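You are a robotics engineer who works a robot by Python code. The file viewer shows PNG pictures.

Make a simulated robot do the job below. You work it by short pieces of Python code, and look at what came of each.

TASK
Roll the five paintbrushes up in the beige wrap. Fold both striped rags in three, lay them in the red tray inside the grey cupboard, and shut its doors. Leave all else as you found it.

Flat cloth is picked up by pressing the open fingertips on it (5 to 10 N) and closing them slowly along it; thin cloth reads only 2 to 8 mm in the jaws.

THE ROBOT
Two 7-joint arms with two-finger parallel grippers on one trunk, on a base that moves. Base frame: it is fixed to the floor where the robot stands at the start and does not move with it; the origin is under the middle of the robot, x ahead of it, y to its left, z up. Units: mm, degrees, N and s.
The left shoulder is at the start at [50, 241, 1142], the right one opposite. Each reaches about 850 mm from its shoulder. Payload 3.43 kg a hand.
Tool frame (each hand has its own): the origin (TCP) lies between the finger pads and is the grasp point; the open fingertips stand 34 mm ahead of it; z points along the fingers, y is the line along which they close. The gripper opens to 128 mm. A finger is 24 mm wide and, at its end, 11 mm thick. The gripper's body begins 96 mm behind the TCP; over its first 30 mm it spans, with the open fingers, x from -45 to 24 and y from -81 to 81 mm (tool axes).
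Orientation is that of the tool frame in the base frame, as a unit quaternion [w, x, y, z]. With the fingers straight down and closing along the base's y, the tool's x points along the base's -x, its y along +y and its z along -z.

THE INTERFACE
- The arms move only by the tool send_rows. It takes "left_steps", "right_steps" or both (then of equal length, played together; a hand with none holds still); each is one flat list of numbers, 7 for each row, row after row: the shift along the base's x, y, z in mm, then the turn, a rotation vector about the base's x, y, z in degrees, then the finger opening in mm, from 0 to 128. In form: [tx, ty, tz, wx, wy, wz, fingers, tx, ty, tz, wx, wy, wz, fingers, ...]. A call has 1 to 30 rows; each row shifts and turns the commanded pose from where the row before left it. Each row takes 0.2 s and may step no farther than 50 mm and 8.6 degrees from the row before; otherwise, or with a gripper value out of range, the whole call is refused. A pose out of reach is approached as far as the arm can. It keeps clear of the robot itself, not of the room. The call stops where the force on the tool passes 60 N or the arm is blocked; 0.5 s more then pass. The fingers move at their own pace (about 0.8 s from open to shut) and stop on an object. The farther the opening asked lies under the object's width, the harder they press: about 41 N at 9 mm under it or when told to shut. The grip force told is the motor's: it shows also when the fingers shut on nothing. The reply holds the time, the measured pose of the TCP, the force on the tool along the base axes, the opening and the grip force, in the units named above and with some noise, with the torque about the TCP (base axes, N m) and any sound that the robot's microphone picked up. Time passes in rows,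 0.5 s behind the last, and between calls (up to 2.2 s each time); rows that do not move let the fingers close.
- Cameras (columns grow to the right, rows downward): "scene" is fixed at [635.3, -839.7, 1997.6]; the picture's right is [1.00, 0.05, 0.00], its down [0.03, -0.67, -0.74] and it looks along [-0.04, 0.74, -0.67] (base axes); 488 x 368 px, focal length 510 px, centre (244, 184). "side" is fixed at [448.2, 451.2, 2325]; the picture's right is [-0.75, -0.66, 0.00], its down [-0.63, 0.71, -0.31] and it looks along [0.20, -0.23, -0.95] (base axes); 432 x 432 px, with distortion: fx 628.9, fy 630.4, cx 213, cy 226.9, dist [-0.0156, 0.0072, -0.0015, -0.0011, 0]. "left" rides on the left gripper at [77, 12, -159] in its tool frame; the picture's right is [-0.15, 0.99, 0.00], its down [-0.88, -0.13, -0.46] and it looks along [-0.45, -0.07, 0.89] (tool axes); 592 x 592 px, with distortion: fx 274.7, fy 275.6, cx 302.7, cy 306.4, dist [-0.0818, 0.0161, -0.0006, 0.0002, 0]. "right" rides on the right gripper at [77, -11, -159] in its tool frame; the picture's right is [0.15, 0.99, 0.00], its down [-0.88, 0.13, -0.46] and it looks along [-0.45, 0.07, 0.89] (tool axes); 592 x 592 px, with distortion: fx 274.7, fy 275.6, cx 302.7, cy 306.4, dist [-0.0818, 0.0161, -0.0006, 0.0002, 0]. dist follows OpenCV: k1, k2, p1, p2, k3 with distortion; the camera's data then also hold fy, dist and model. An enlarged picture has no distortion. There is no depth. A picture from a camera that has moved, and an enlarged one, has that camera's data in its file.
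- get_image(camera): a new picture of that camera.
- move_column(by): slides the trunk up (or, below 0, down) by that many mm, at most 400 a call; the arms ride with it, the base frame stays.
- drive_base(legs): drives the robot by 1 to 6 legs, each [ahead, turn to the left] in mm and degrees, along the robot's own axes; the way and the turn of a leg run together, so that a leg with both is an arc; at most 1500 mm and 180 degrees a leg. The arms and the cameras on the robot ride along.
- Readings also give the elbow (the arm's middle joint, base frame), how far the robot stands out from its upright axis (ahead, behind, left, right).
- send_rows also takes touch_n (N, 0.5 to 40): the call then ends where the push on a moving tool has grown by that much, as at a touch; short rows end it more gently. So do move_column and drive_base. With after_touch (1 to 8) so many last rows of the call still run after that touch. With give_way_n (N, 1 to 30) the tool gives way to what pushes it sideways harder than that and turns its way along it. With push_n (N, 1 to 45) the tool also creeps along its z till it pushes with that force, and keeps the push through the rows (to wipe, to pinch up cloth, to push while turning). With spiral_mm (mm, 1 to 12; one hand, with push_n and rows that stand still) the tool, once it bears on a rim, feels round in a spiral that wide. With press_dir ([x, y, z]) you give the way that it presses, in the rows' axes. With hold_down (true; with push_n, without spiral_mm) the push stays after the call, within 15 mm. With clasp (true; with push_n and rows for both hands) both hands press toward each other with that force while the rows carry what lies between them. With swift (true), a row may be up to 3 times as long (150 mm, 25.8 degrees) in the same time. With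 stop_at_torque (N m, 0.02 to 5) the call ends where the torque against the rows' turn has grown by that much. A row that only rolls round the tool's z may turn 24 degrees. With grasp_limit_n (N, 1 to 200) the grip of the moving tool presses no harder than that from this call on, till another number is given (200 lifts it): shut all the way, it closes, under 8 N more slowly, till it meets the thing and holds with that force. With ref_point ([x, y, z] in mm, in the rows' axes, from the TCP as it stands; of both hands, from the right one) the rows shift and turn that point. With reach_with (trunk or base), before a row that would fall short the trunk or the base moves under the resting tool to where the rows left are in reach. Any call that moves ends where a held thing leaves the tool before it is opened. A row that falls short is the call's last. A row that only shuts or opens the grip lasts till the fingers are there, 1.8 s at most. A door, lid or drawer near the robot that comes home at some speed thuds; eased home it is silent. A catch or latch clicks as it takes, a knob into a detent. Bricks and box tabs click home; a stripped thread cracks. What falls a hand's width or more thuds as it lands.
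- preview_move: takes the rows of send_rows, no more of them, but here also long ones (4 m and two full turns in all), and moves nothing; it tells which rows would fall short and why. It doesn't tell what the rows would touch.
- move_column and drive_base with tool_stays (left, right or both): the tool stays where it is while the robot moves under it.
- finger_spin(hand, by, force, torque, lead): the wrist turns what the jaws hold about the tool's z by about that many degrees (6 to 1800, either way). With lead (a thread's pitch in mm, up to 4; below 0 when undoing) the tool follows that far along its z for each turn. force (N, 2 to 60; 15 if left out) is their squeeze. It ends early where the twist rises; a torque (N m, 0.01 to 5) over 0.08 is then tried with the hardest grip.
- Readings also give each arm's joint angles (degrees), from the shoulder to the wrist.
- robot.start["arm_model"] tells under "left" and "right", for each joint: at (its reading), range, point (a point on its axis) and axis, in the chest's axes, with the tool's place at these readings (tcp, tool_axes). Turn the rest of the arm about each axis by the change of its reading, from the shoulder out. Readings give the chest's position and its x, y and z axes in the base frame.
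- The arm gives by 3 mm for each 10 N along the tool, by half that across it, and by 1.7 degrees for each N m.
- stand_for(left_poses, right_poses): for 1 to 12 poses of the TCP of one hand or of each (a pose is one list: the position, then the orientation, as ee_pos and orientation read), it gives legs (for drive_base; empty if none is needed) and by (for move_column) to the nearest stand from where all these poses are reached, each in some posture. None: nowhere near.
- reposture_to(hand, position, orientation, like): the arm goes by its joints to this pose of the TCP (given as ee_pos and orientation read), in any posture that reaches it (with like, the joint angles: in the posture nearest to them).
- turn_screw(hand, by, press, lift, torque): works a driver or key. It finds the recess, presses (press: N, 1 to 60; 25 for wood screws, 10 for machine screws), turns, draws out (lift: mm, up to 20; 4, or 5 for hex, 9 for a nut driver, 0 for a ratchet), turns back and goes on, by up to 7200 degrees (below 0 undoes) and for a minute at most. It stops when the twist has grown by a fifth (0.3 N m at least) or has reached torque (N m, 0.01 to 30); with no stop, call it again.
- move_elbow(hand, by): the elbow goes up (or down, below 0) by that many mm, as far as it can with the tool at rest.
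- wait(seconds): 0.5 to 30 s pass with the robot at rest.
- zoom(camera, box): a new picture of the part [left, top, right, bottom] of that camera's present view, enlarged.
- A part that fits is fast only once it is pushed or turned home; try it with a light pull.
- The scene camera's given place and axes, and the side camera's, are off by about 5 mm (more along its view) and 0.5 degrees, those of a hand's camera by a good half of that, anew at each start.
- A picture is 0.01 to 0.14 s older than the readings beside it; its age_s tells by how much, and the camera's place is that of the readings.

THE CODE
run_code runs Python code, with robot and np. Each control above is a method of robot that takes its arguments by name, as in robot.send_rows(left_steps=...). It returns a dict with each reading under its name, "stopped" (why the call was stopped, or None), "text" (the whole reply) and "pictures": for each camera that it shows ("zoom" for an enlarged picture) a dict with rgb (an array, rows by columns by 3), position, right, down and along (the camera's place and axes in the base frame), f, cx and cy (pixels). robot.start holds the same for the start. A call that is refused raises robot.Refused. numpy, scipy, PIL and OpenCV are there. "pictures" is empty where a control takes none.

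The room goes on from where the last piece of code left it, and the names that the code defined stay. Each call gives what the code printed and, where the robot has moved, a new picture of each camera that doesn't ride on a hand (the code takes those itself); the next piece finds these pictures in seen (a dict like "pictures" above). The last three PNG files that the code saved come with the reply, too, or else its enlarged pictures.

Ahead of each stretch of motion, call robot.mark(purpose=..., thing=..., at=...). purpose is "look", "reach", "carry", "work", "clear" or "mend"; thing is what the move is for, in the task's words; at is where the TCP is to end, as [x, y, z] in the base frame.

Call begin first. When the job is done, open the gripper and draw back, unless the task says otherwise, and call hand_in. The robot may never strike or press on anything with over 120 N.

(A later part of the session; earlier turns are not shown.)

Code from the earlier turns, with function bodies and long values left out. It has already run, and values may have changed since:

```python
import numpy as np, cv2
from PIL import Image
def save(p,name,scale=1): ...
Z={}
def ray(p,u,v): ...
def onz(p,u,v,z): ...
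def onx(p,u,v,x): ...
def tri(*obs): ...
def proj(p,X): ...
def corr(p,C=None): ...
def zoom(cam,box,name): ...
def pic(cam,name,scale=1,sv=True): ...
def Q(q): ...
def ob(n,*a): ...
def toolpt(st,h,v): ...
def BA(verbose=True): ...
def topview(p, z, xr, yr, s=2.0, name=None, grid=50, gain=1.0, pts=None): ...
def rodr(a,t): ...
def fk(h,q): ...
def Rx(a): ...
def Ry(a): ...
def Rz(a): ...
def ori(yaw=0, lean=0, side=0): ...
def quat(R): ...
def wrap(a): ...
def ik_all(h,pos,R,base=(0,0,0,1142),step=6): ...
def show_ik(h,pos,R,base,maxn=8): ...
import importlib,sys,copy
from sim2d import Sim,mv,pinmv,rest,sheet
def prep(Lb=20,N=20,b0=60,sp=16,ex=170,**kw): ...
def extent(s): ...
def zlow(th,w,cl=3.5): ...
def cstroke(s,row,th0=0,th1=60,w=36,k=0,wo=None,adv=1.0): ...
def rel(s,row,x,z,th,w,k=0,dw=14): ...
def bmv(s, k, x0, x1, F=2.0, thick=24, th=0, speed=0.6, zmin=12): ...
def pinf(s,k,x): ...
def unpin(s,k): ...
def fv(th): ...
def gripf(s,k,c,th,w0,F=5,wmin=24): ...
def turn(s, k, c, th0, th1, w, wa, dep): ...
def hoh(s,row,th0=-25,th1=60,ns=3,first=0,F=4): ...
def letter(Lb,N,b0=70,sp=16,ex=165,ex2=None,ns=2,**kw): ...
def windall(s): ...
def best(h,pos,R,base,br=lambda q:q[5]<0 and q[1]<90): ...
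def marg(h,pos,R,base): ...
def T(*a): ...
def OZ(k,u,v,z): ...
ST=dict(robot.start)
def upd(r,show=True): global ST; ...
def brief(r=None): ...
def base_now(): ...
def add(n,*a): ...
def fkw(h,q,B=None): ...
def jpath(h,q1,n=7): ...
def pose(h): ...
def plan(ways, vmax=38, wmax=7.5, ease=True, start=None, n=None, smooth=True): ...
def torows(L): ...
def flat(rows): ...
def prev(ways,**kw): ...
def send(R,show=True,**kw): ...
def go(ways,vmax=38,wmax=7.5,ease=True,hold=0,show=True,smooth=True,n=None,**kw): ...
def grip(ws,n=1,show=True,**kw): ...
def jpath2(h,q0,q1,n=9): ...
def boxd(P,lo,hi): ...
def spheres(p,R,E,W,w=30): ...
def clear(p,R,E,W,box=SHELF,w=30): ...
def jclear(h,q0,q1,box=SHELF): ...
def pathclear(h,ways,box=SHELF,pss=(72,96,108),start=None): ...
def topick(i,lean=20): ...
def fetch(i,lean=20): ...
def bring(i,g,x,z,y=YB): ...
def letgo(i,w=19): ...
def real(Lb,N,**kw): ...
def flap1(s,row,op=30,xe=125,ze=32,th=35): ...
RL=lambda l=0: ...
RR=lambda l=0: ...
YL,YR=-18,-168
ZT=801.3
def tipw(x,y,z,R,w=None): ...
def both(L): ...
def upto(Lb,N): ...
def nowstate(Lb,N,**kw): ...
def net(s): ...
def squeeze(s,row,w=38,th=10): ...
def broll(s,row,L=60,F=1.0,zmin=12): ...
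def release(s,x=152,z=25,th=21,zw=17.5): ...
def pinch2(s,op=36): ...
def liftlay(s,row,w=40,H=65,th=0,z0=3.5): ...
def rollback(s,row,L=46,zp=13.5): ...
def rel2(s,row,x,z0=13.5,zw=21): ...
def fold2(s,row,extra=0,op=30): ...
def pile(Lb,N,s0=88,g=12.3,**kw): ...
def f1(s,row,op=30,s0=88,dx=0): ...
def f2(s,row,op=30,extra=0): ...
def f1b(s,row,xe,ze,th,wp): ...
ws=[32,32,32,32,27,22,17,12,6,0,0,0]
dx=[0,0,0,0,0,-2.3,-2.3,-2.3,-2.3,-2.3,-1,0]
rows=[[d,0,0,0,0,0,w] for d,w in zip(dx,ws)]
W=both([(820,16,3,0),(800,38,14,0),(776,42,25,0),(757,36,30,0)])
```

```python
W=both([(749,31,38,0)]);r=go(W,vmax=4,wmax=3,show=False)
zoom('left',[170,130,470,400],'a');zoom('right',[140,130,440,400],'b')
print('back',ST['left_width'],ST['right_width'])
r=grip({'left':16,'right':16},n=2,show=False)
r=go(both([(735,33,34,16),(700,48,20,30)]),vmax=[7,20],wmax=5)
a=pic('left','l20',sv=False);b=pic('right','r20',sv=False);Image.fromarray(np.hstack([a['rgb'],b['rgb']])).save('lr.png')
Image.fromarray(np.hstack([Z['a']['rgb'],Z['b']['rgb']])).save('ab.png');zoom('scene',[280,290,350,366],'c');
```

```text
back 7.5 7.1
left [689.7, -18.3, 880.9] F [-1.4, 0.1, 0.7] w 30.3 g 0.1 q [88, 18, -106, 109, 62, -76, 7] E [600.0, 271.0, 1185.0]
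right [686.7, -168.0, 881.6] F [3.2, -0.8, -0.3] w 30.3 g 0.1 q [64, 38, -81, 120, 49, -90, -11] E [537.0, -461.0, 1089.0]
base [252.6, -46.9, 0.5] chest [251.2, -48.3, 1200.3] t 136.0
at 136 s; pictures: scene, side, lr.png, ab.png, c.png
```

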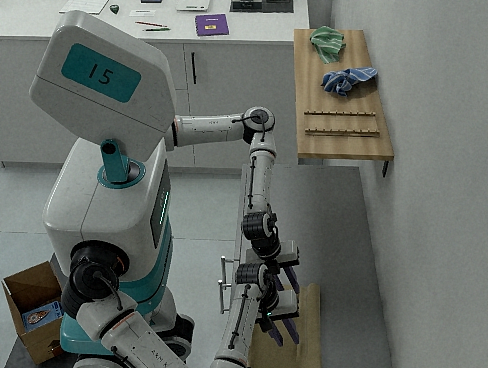

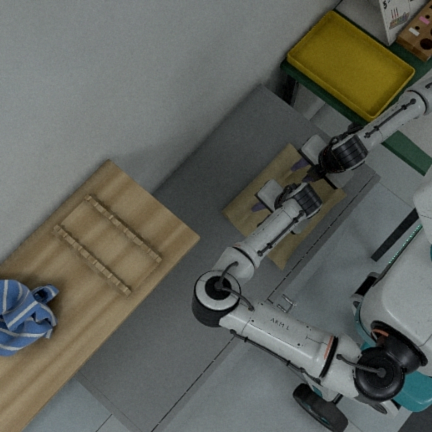

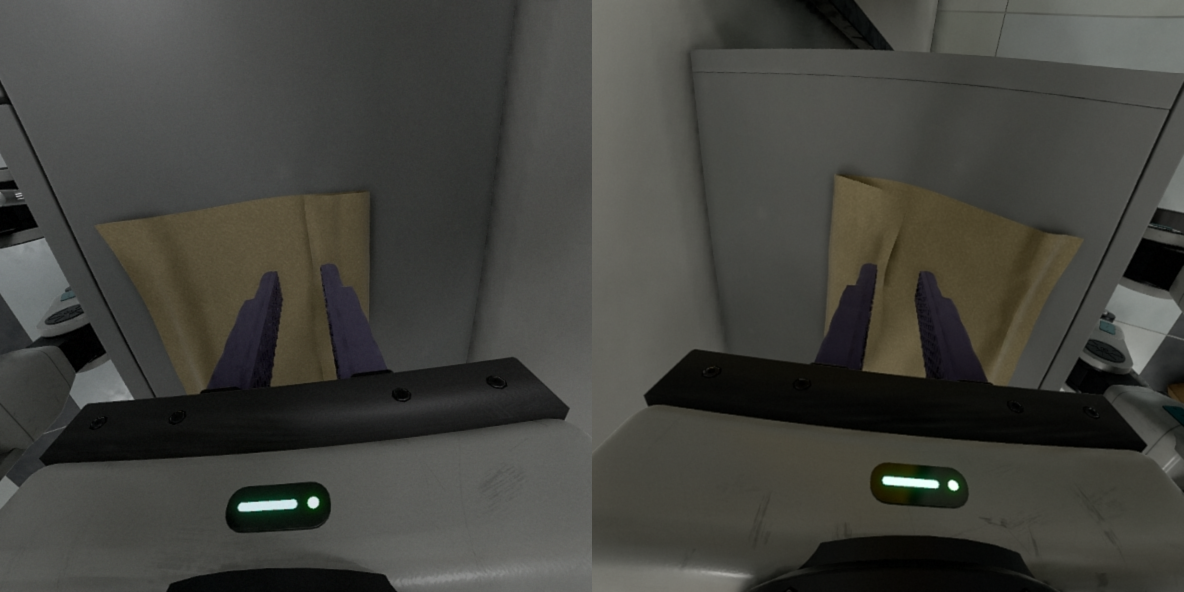

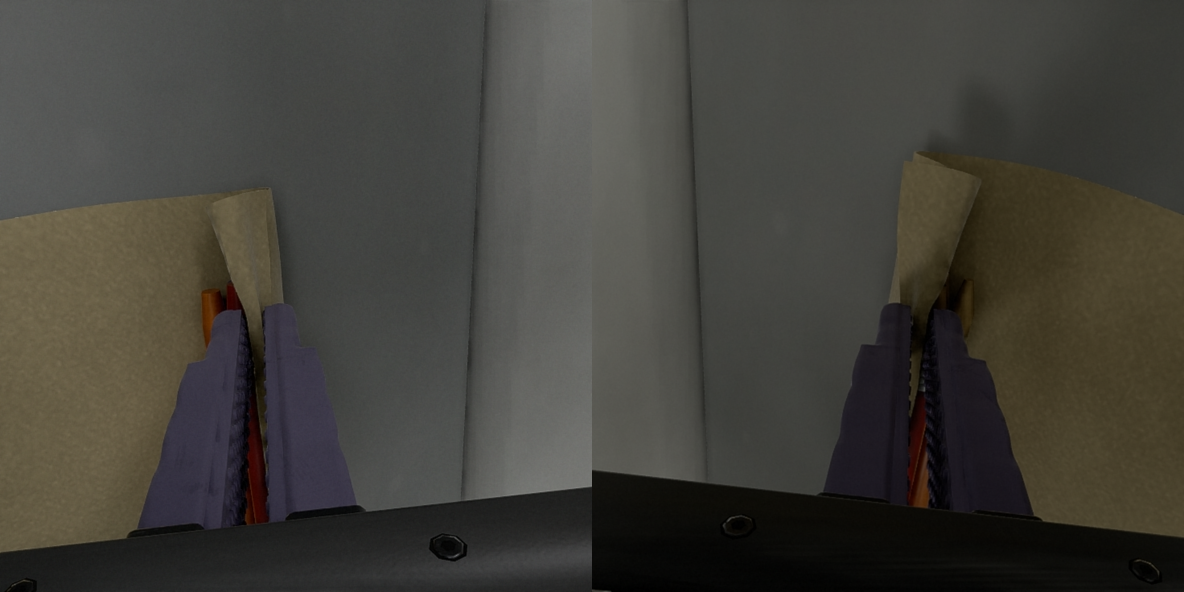

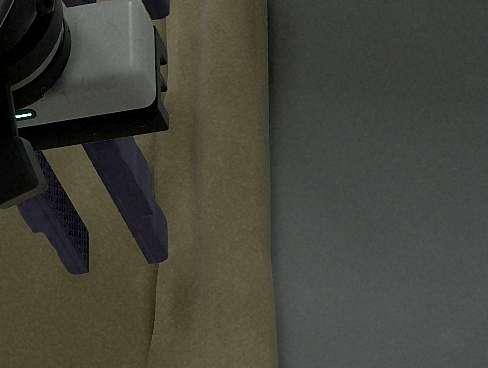

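```python
im=np.vstack([topview(Z['l20'],802,(550,810),(-260,60),2.2,gain=1.4,grid=20),topview(Z['r20'],802,(550,810),(-260,60),2.2,gain=1.4,grid=20)]);Image.fromarray(im).save('t1.png')
print('edge',OZ('c',156,280,803),OZ('c',150,360,803),OZ('c',167,60,803))
print('back',OZ('c',271,250,808),OZ('c',268,60,808))
zoom('right',[210,160,350,300],'b');zoom('left',[270,170,400,300],'a');
```

```text
edge [ 720.4 -158.7  803. ] [ 716.5 -204.2  803. ] [729.  -20.4 803. ]
back [ 781.4 -140.6  808. ] [785.9 -20.8 808. ]
at 136 s; pictures: t1.png, b.png, a.png
```

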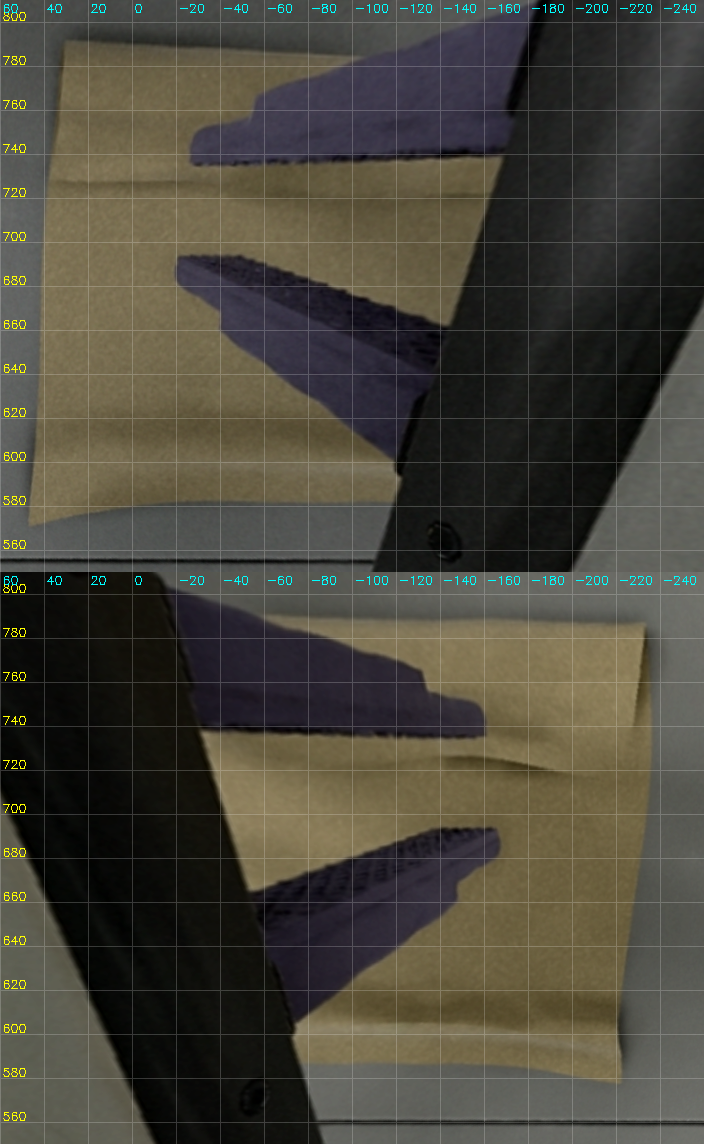

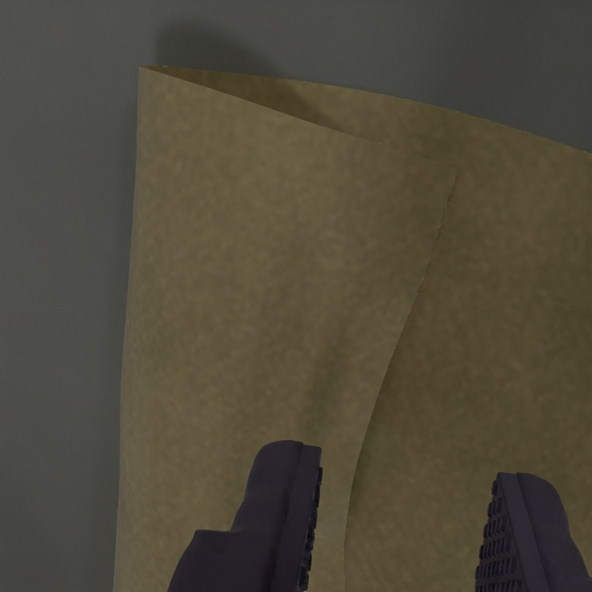

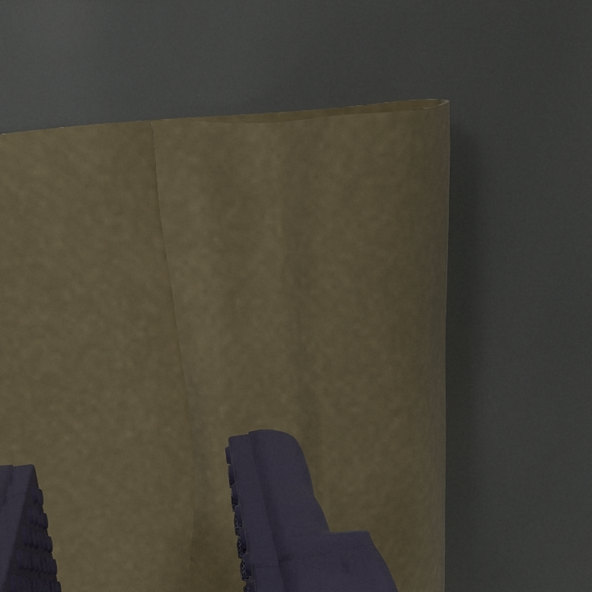

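```python
robot.mark(purpose='reach',thing='beige wrap',at=[603,YL,838])
r=go({'left':[([625,YL,872],RL(4),32),([603,YL,850],RL()),([603,YL,838],)],'right':[([625,YR,872],RR(4),32),([603.5,YR,850],RR()),([603.5,YR,838],)]},vmax=[28,16,6],show=False)
robot.mark(purpose='work',thing='beige wrap',at=[614,YL,835.5])
ws=[32,32,32,32,27,22,17,12,6,0,0,0];dx=[0,0,0,0,0,1.8,1.8,1.8,1.8,1.8,1,0]
rows=[[d,0,0,0,0,0,w] for d,w in zip(dx,ws)]
r=send({'left':rows,'right':rows},push_n=7)
zoom('left',[190,170,450,400],'a');zoom('right',[160,170,420,400],'b');
```

```text
left [612.9, -18.2, 835.0] F [-2.7, 1.5, 6.7] w 6.8 g 6.8 q [81, 18, -105, 105, 77, -75, 0] E [596.0, 270.0, 1152.0]
right [613.5, -167.4, 835.7] F [-0.7, 0.1, 5.7] w 2.0 g 31.6 q [59, 36, -81, 116, 64, -92, -13] E [531.0, -455.0, 1072.0]
base [252.6, -46.9, 0.5] chest [250.5, -48.3, 1202.5] t 145.6
at 146 s; pictures: scene, side, a.png, b.png
```

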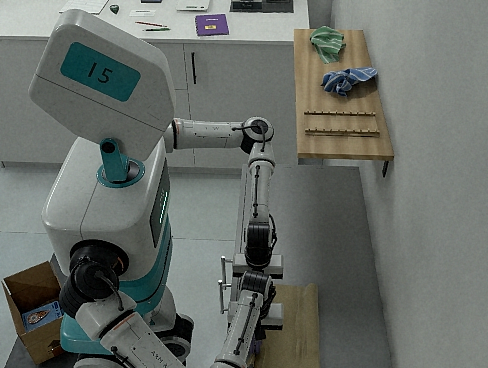

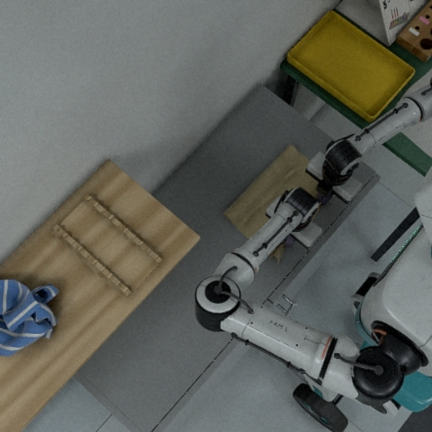

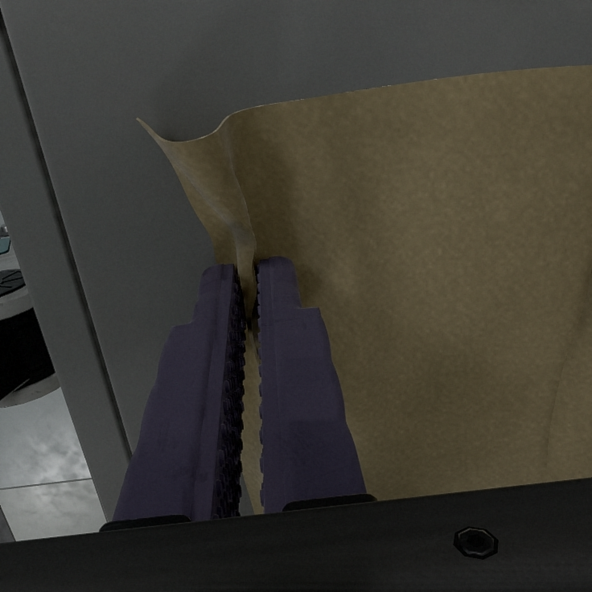

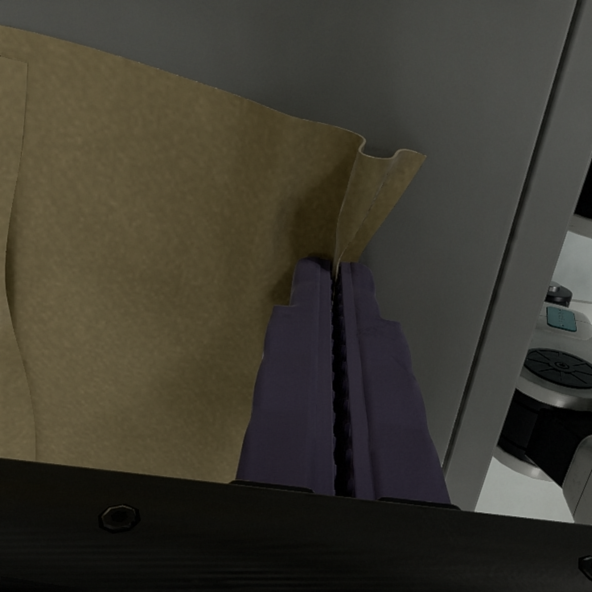

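```python
def state2(Lb,N,**kw):
    s=pile(Lb,N,s0=86,g=12.1,**kw)
    pinmv(s,0,[(0,1),(20,45),(80,75),(125,50),(139,22),(135,3)]);s.pin={};rest(s);return s
rows=[]
for Lb,N,mc in((9,22,.7),(12,19,.5),(14,24,.9),(11,29,.7)):
    s0=state2(Lb,N,mu_t=.6,mu_b=1.0,mu_c=mc);i=int(round((287-38)/s0.h));x0=i*s0.h;Lt=x0-110
    for rad in(0.985,0.85):
        s=copy.deepcopy(s0);row=[s.draw()]
        def P(a,k=rad):
            a=np.radians(a);L=(Lt-7*a)*k;return (110+7*np.sin(a)+L*np.cos(a),7-7*np.cos(a)+L*np.sin(a))
        pinmv(s,i,[(x0,1)]+[P(a) for a in(15,35,55,75)]);row.append(s.draw())
        pinmv(s,i,[P(a) for a in(75,90,105,120)]);row.append(s.draw())
        xe=104-(Lt-37)
        pinmv(s,i,[P(120),(xe+30,75),(xe+8,35)]);row.append(s.draw())
        pinmv(s,i,[(xe+8,35),(xe,25),(xe+3,6)]);row.append(s.draw());s.pin={};rest(s);row.append(s.draw(str(net(s))))
        rows.append(row)
Image.fromarray(sheet(rows)).save('sim.png')
```

```text
at 146 s; pictures: sim.png
```

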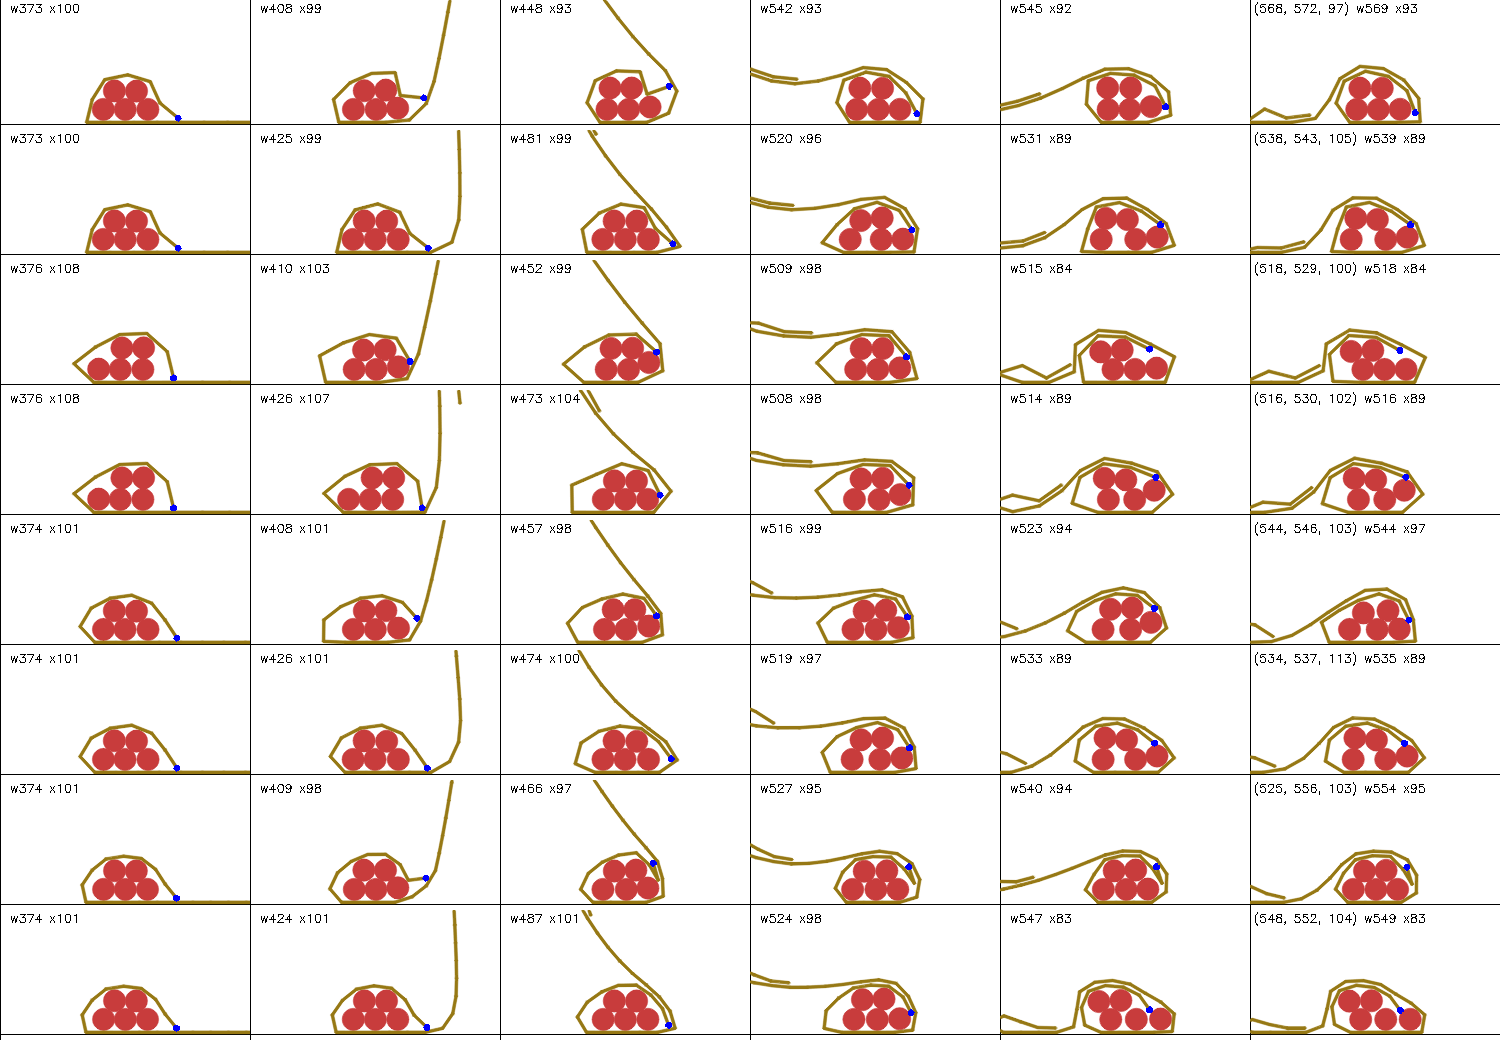

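```python
W=both([(626,30,0,0),(645,70,0,0),(682,104,0,0),(739,119,0,0),(794,104,0,0),(824,66,0,0),(836,38,0,0)]);prev(W)
r=go(W,vmax=[14,18,18,18,18,16,10])
a=pic('left','l21',sv=False);b=pic('right','r21',sv=False);Image.fromarray(np.hstack([a['rgb'],b['rgb']])).save('lr.png');zoom('scene',[272,280,372,368],'c');zoom('side',[205,115,335,245],'d');
```

```text
preview 10 rows: every row is in reach
left [838.2, -16.9, 870.3] F [-1.6, 0.7, 0.4] w 6.8 g 5.2 q [82, -2, -95, 40, 88, -81, -48] E [605.0, 167.0, 1156.0]
right [834.6, -168.3, 870.7] F [1.7, 0.7, 1.6] w 2.0 g 31.1 q [72, 16, -75, 58, 70, -89, -49] E [595.0, -352.0, 1116.0]
base [252.6, -46.9, 0.5] chest [251.3, -48.4, 1202.1] t 153.2
at 154 s; pictures: scene, side, lr.png, c.png, d.png
```

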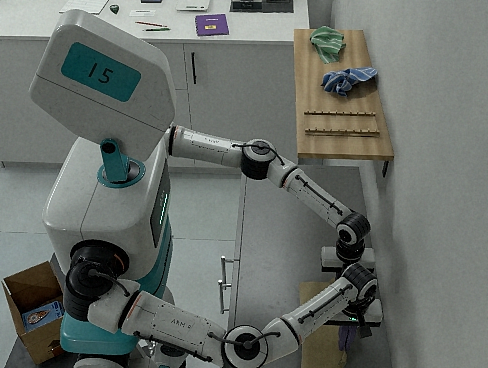

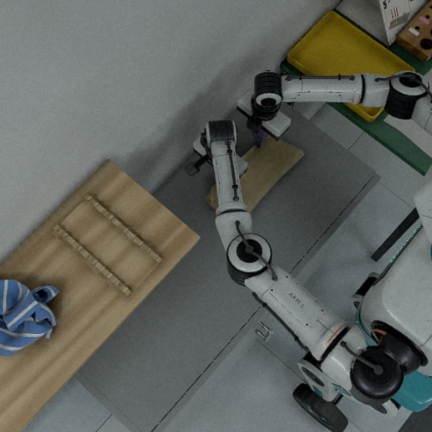

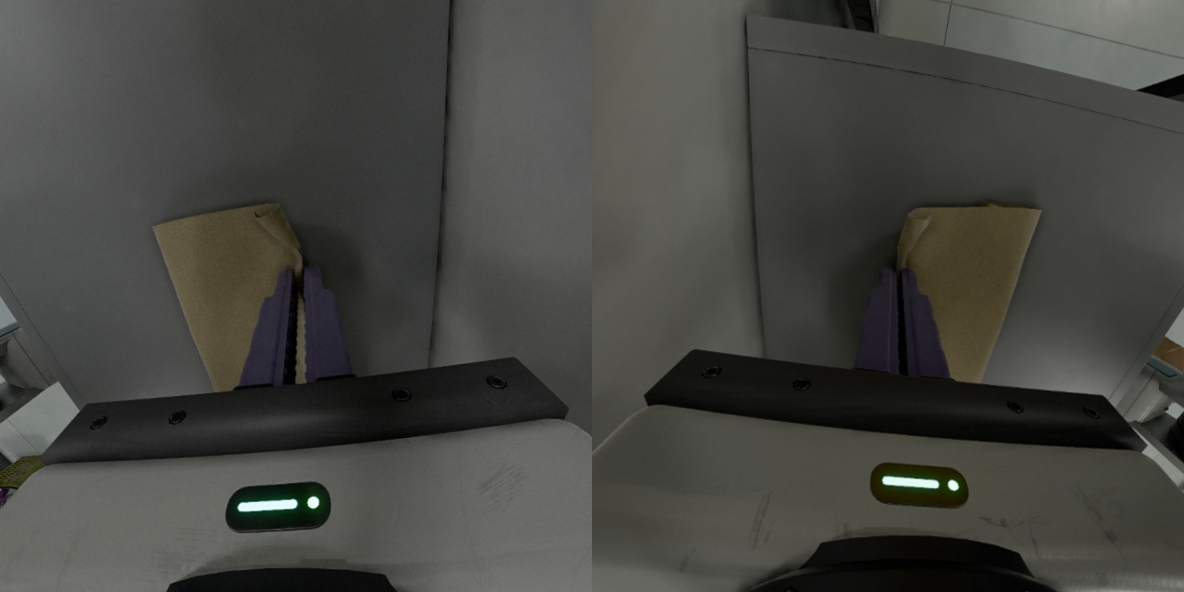

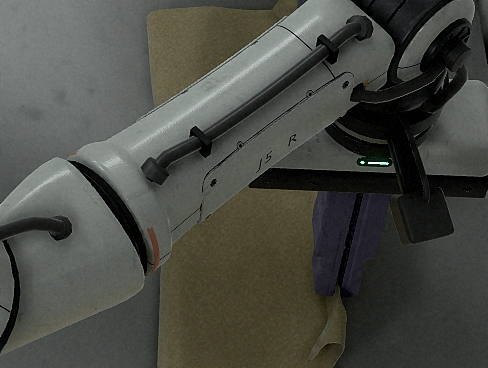

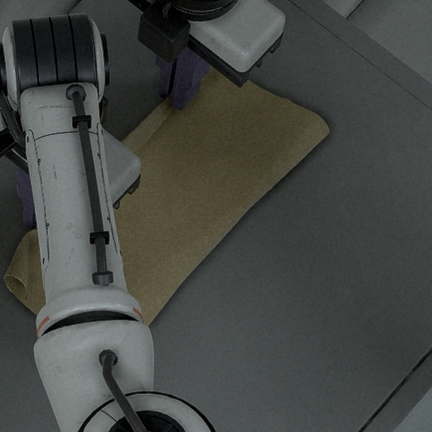

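```python
print('near',OZ('c',160,300,810),OZ('c',158,365,810),OZ('c',150,60,810),OZ('d',330,130,810),OZ('d',255,205,810),OZ('d',200,265,810),OZ('d',155,318,810))
print(OZ('l21',153,227,810),OZ('r21',1040-592,210,810),OZ('r21',989-592,203,805))
zoom('right',[290,180,470,330],'b');zoom('left',[140,180,320,330],'a');
```

```text
near [ 732.5 -172.9  810. ] [ 730.3 -214.9  810. ] [730.1   1.4 810. ] [ 729.8 -234.9  810. ] [ 733.3 -145.3  810. ] [733.1 -77.8 810. ] [730.8 -21.1 810. ]
[727.   36.4 810. ] [ 733.  -234.4  810. ] [ 772.3 -232.3  805. ]
at 155 s; pictures: b.png, a.png
```

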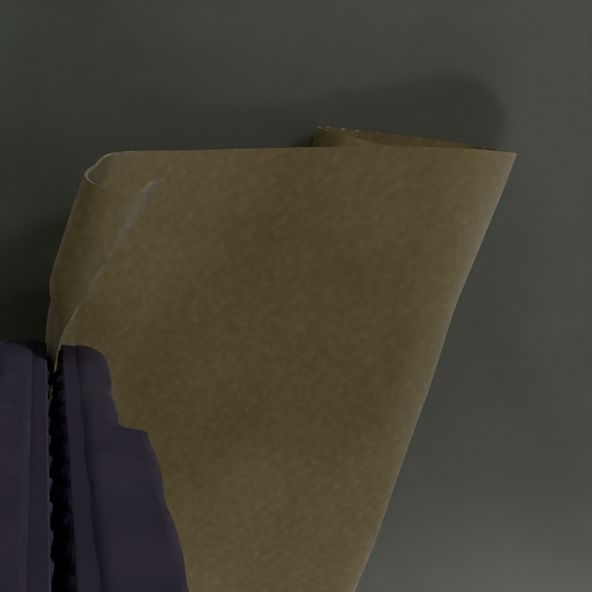

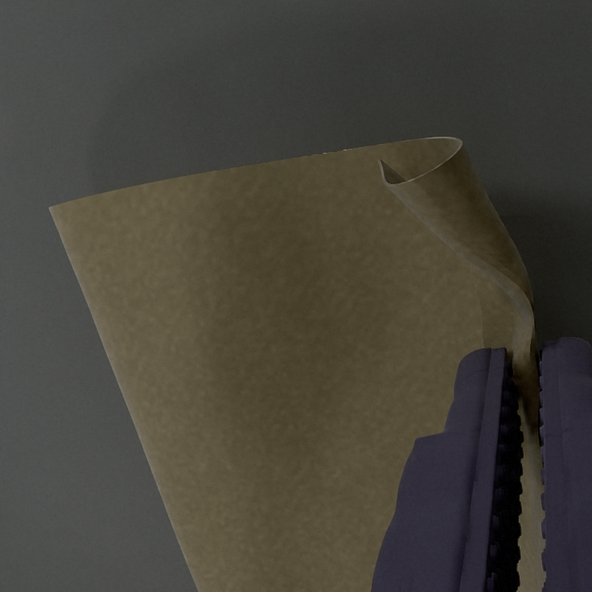

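```python
r=go(both([(838,28,0,0),(830,12,0,0),(822,7,0,0)]),vmax=8,show=False)
r=grip({'left':24,'right':24},n=2,show=False)
robot.mark(purpose='reach',thing='beige wrap',at=[757,-22,880])
YL,YR=-22,-162
r=go({'left':[([826,-18,868],),([800,YL,884],None,70),([760,YL,882],)],'right':[([823,-168,868],),([800,YR,884],None,70),([760,YR,882],)]},vmax=[13,20,20])
a=pic('left','l22',sv=False);b=pic('right','r22',sv=False);Image.fromarray(np.hstack([a['rgb'],b['rgb']])).save('lr.png');zoom('scene',[272,280,372,368],'c');zoom('side',[205,115,335,245],'d');
```

```text
left [759.6, -22.3, 882.0] F [-2.2, 0.7, 0.4] w 70.4 g 0.0 q [86, 10, -99, 73, 89, -79, -27] E [606.0, 230.0, 1174.0]
right [759.8, -162.2, 882.0] F [2.5, 0.3, -0.2] w 70.4 g 0.0 q [70, 25, -76, 84, 71, -94, -34] E [578.0, -400.0, 1106.9]
base [252.6, -46.9, 0.5] chest [251.3, -48.3, 1200.3] t 160.0
at 160 s; pictures: scene, side, lr.png, c.png, d.png
```

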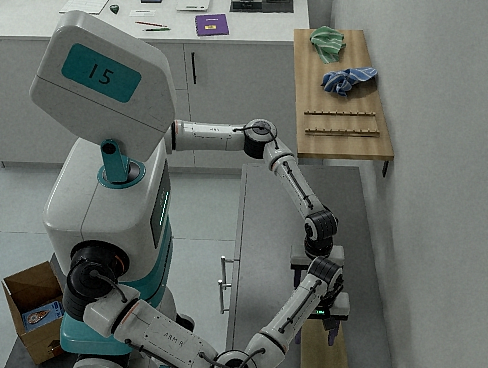

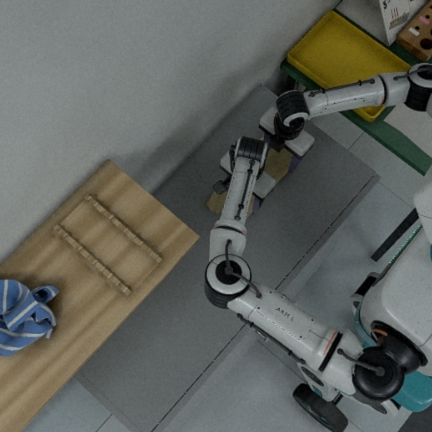

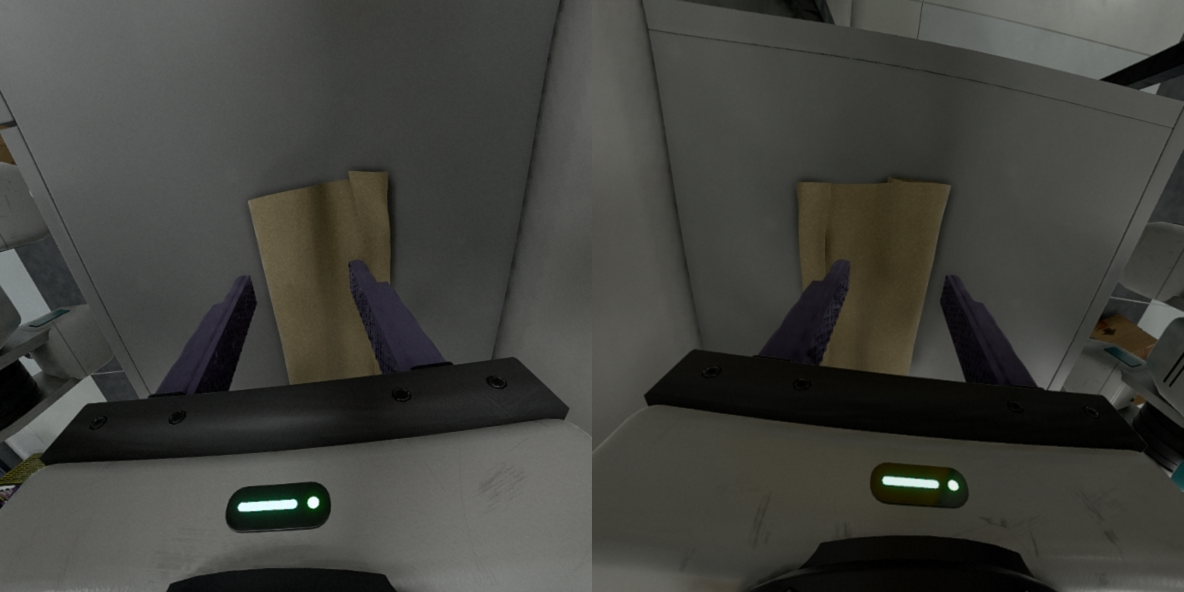

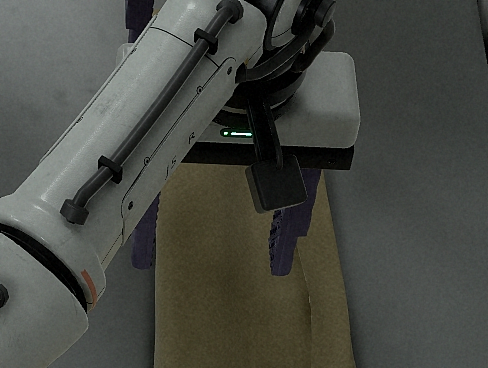

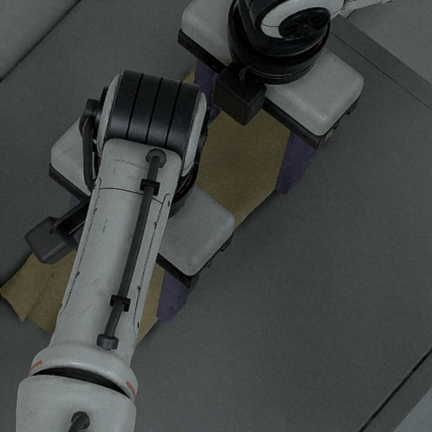

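```python
print('near',OZ('c',156,300,810),OZ('c',158,220,810),OZ('l22',265,280,810),OZ('r22',931-592,280,810))
print('inner far',OZ('r22',889-592,178,805),'hem',OZ('c',311,330,804),OZ('l22',350,180,804),'fold',OZ('c',350,330,804),OZ('l22',390,200,804))
robot.mark(purpose='reach',thing='beige wrap',at=[756,YL,838])
r=go({'left':[([757,YL,860],),([757,YL,837.8],)],'right':[([756,YR,860],),([756,YR,838.2],)]},vmax=[15,8],show=False)
r=grip({'left':0,'right':0},n=1,grasp_limit_n=6)
r=grip({'left':0,'right':0},n=2)
zoom('left',[170,130,470,400],'a');zoom('right',[140,130,440,400],'b');
```

```text
near [ 730.1 -173.   810. ] [ 732.6 -118.3  810. ] [725.3 -30.5 810. ] [ 727.8 -154.6  810. ]
inner far [ 776.5 -232.2  805. ] hem [ 823.3 -184.2  804. ] [807.1  40.5 804. ] fold [ 846.7 -182.9  804. ] [838.3  21.2 804. ]
left [756.8, -22.1, 837.9] F [-1.8, -0.2, 0.6] w 37.4 g 4.0 q [81, 9, -101, 70, 86, -76, -28] E [604.0, 225.0, 1149.0]
right [756.8, -161.6, 839.3] F [1.2, -0.4, 2.1] w 35.4 g 7.0 q [66, 24, -77, 81, 69, -90, -35] E [572.0, -396.0, 1087.0]
base [252.6, -46.9, 0.5] chest [251.1, -48.3, 1200.3] t 164.6
left [756.8, -22.1, 837.9] F [-1.8, -0.3, 0.5] w 37.4 g 4.0 q [81, 9, -101, 70, 86, -76, -28] E [604.0, 225.0, 1149.0]
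right [756.7, -161.5, 839.3] F [1.2, -0.4, 1.9] w 35.4 g 6.6 q [66, 24, -77, 81, 69, -90, -35] E [572.0, -396.0, 1087.0]
base [252.6, -46.9, 0.5] chest [251.1, -48.3, 1200.3] t 165.1
at 165 s; pictures: scene, side, a.png, b.png
```

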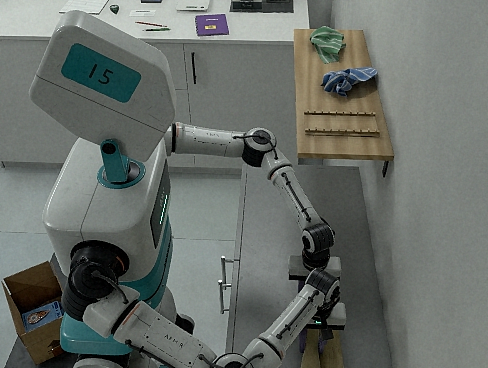

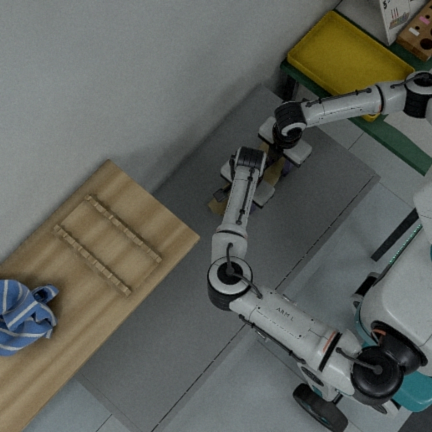

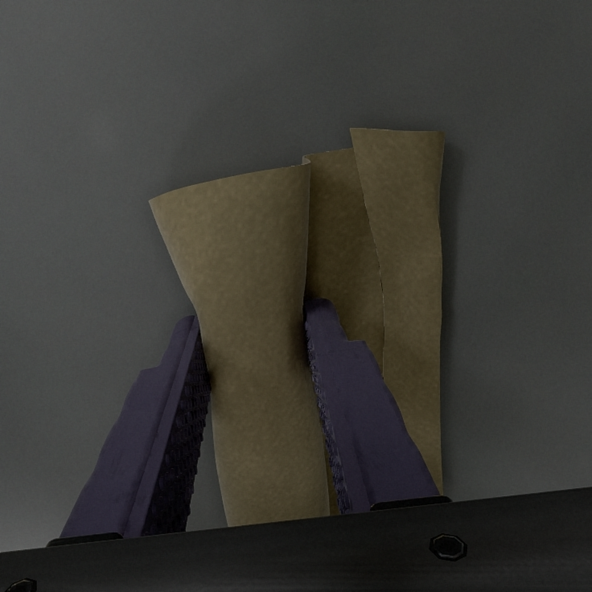

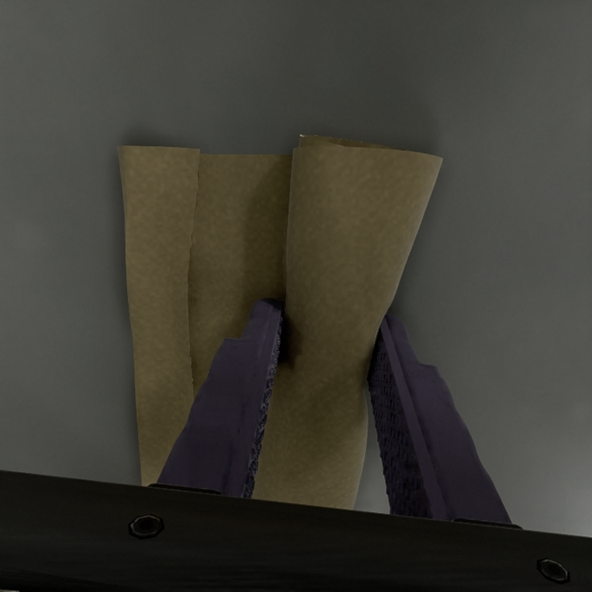

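```python
robot.mark(purpose='work',thing='beige wrap',at=[750,YL-20,935])
def both2(L,dy=0): return {'left':[tipw(x,YL+dy+y,ZT+z,RL(l),w) for x,y,z,l,w in L],'right':[tipw(x,YR+dy+y,ZT+1.4+z,RR(l),w) for x,y,z,l,w in L]}
r=go(both2([(757,0,16,0,0)]),vmax=5,show=False);print(ST['left_width'],ST['right_width'],ST['left_grip_force'],ST['right_grip_force'])
if ST['left_width']>30 and ST['right_width']>28:
    r=go(both2([(765,-10,55,8,0),(770,-25,100,20,0)]),vmax=12,wmax=4)
a=pic('left','l23',sv=False);b=pic('right','r23',sv=False);Image.fromarray(np.hstack([a['rgb'],b['rgb']])).save('lr.png');zoom('scene',[272,280,372,368],'c');zoom('side',[205,115,335,245],'d');
```

```text
21.4 17.7 0.8 3.0
at 168 s; pictures: scene, side, lr.png, c.png, d.png
```

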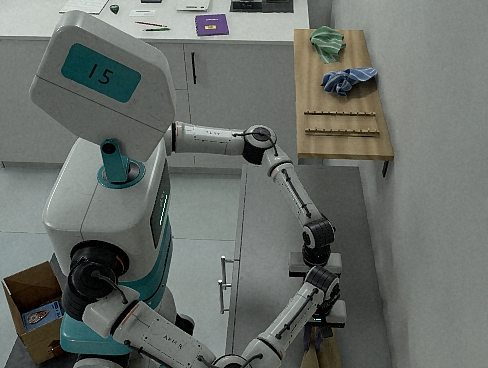

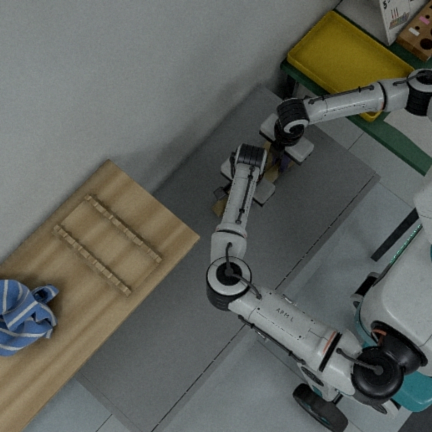

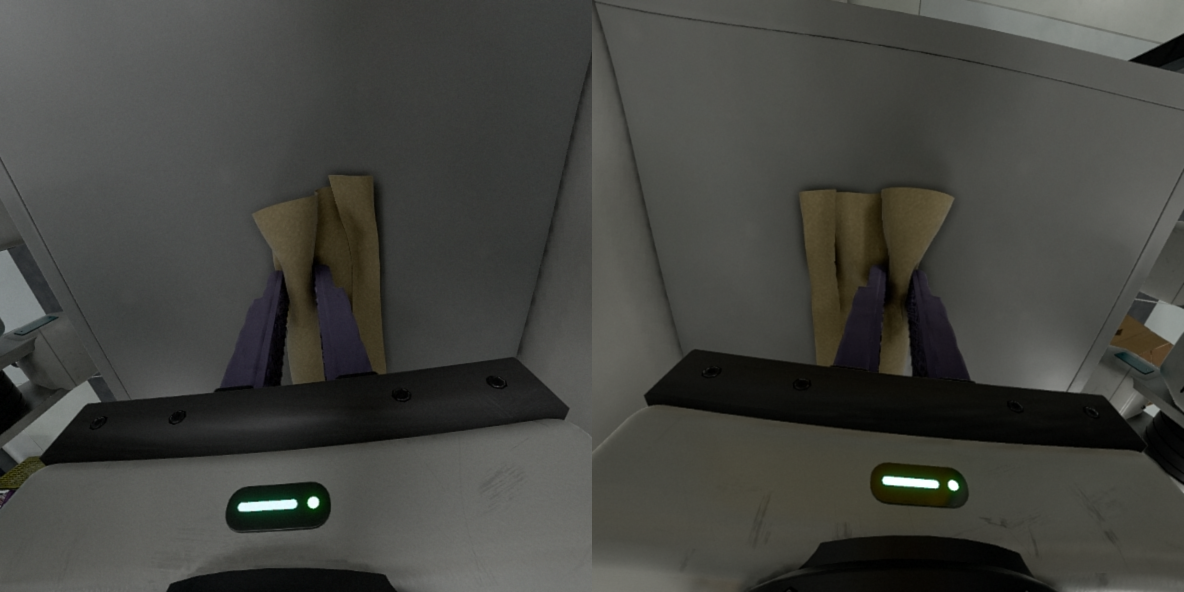

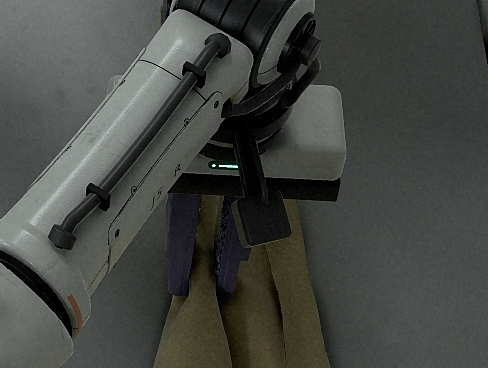

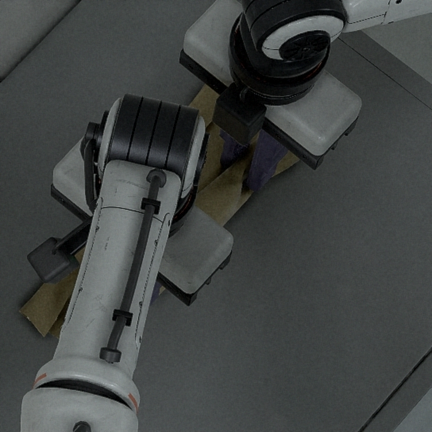

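```python
r=upd(robot.wait(seconds=1))
zoom('left',[220,150,410,400],'a');zoom('right',[190,150,380,400],'b');zoom('scene',[290,315,350,368],'c');
```

```text
left [757.5, -22.4, 851.7] F [-1.3, 0.5, 1.6] w 15.6 g 6.0 q [82, 10, -100, 72, 86, -77, -27] E [605.0, 228.0, 1155.0]
right [756.4, -162.1, 852.4] F [2.1, 0.3, 2.8] w 13.9 g 7.7 q [67, 25, -76, 83, 69, -90, -34] E [572.0, -401.0, 1091.0]
base [252.6, -46.9, 0.5] chest [250.9, -48.4, 1200.3] t 169.8
at 171 s; pictures: scene, side, a.png, b.png, c.png
```

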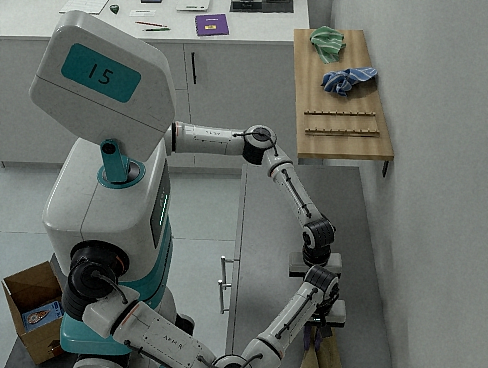

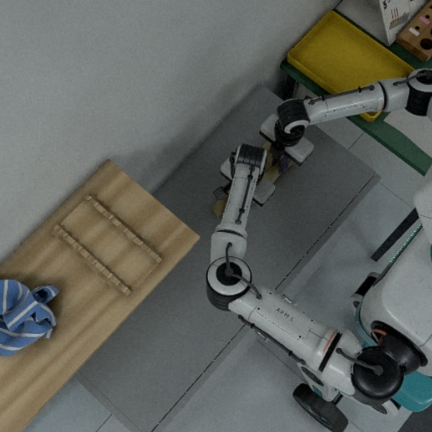

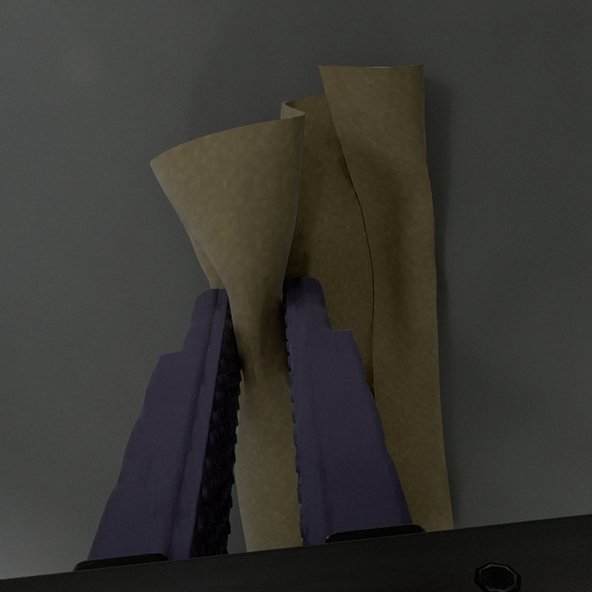

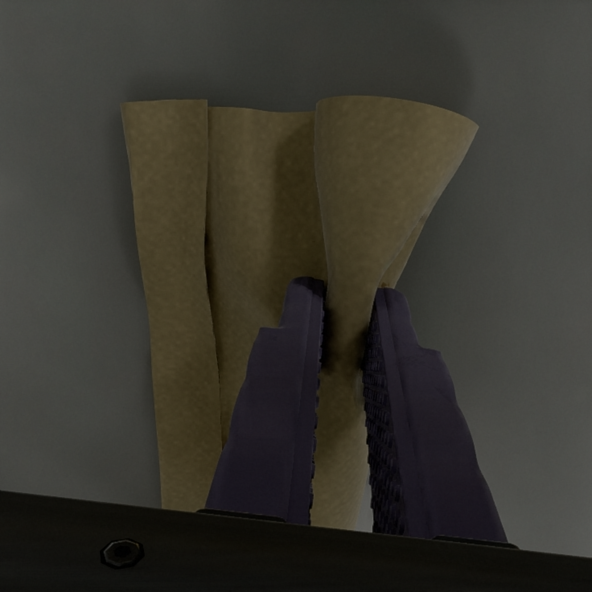

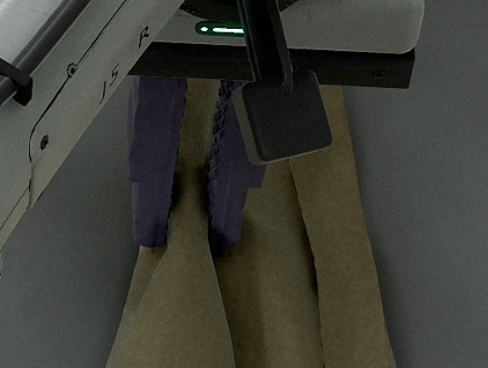

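```python
r=go(both2([(757,0,17,0,0),(760,-3,45,0,0)]),vmax=[2,7],grasp_limit_n=12,show=False);print(ST['left_width'],ST['right_width'],ST['left_grip_force'],ST['right_grip_force'])
if ST['left_width']>11 and ST['right_width']>10:
    r=go(both2([(765,-12,80,6,0),(765,-25,120,15,0)]),vmax=14,wmax=4)
a=pic('left','l23',sv=False);b=pic('right','r23',sv=False);Image.fromarray(np.hstack([a['rgb'],b['rgb']])).save('lr.png');zoom('scene',[272,280,372,368],'c');zoom('side',[205,115,335,245],'d');
```

```text
15.0 13.3 9.6 8.6
left [756.9, -46.9, 954.5] F [-2.0, -2.0, 0.3] w 14.6 g 11.7 q [94, 12, -98, 89, 79, -79, -12] E [606.0, 238.0, 1219.0]
right [756.8, -187.0, 955.7] F [2.0, 3.0, -1.4] w 12.9 g 11.3 q [74, 35, -73, 104, 65, -94, -25] E [560.0, -450.0, 1135.0]
base [252.6, -46.9, 0.5] chest [251.4, -48.4, 1202.5] t 175.6
at 176 s; pictures: scene, side, lr.png, c.png, d.png
```

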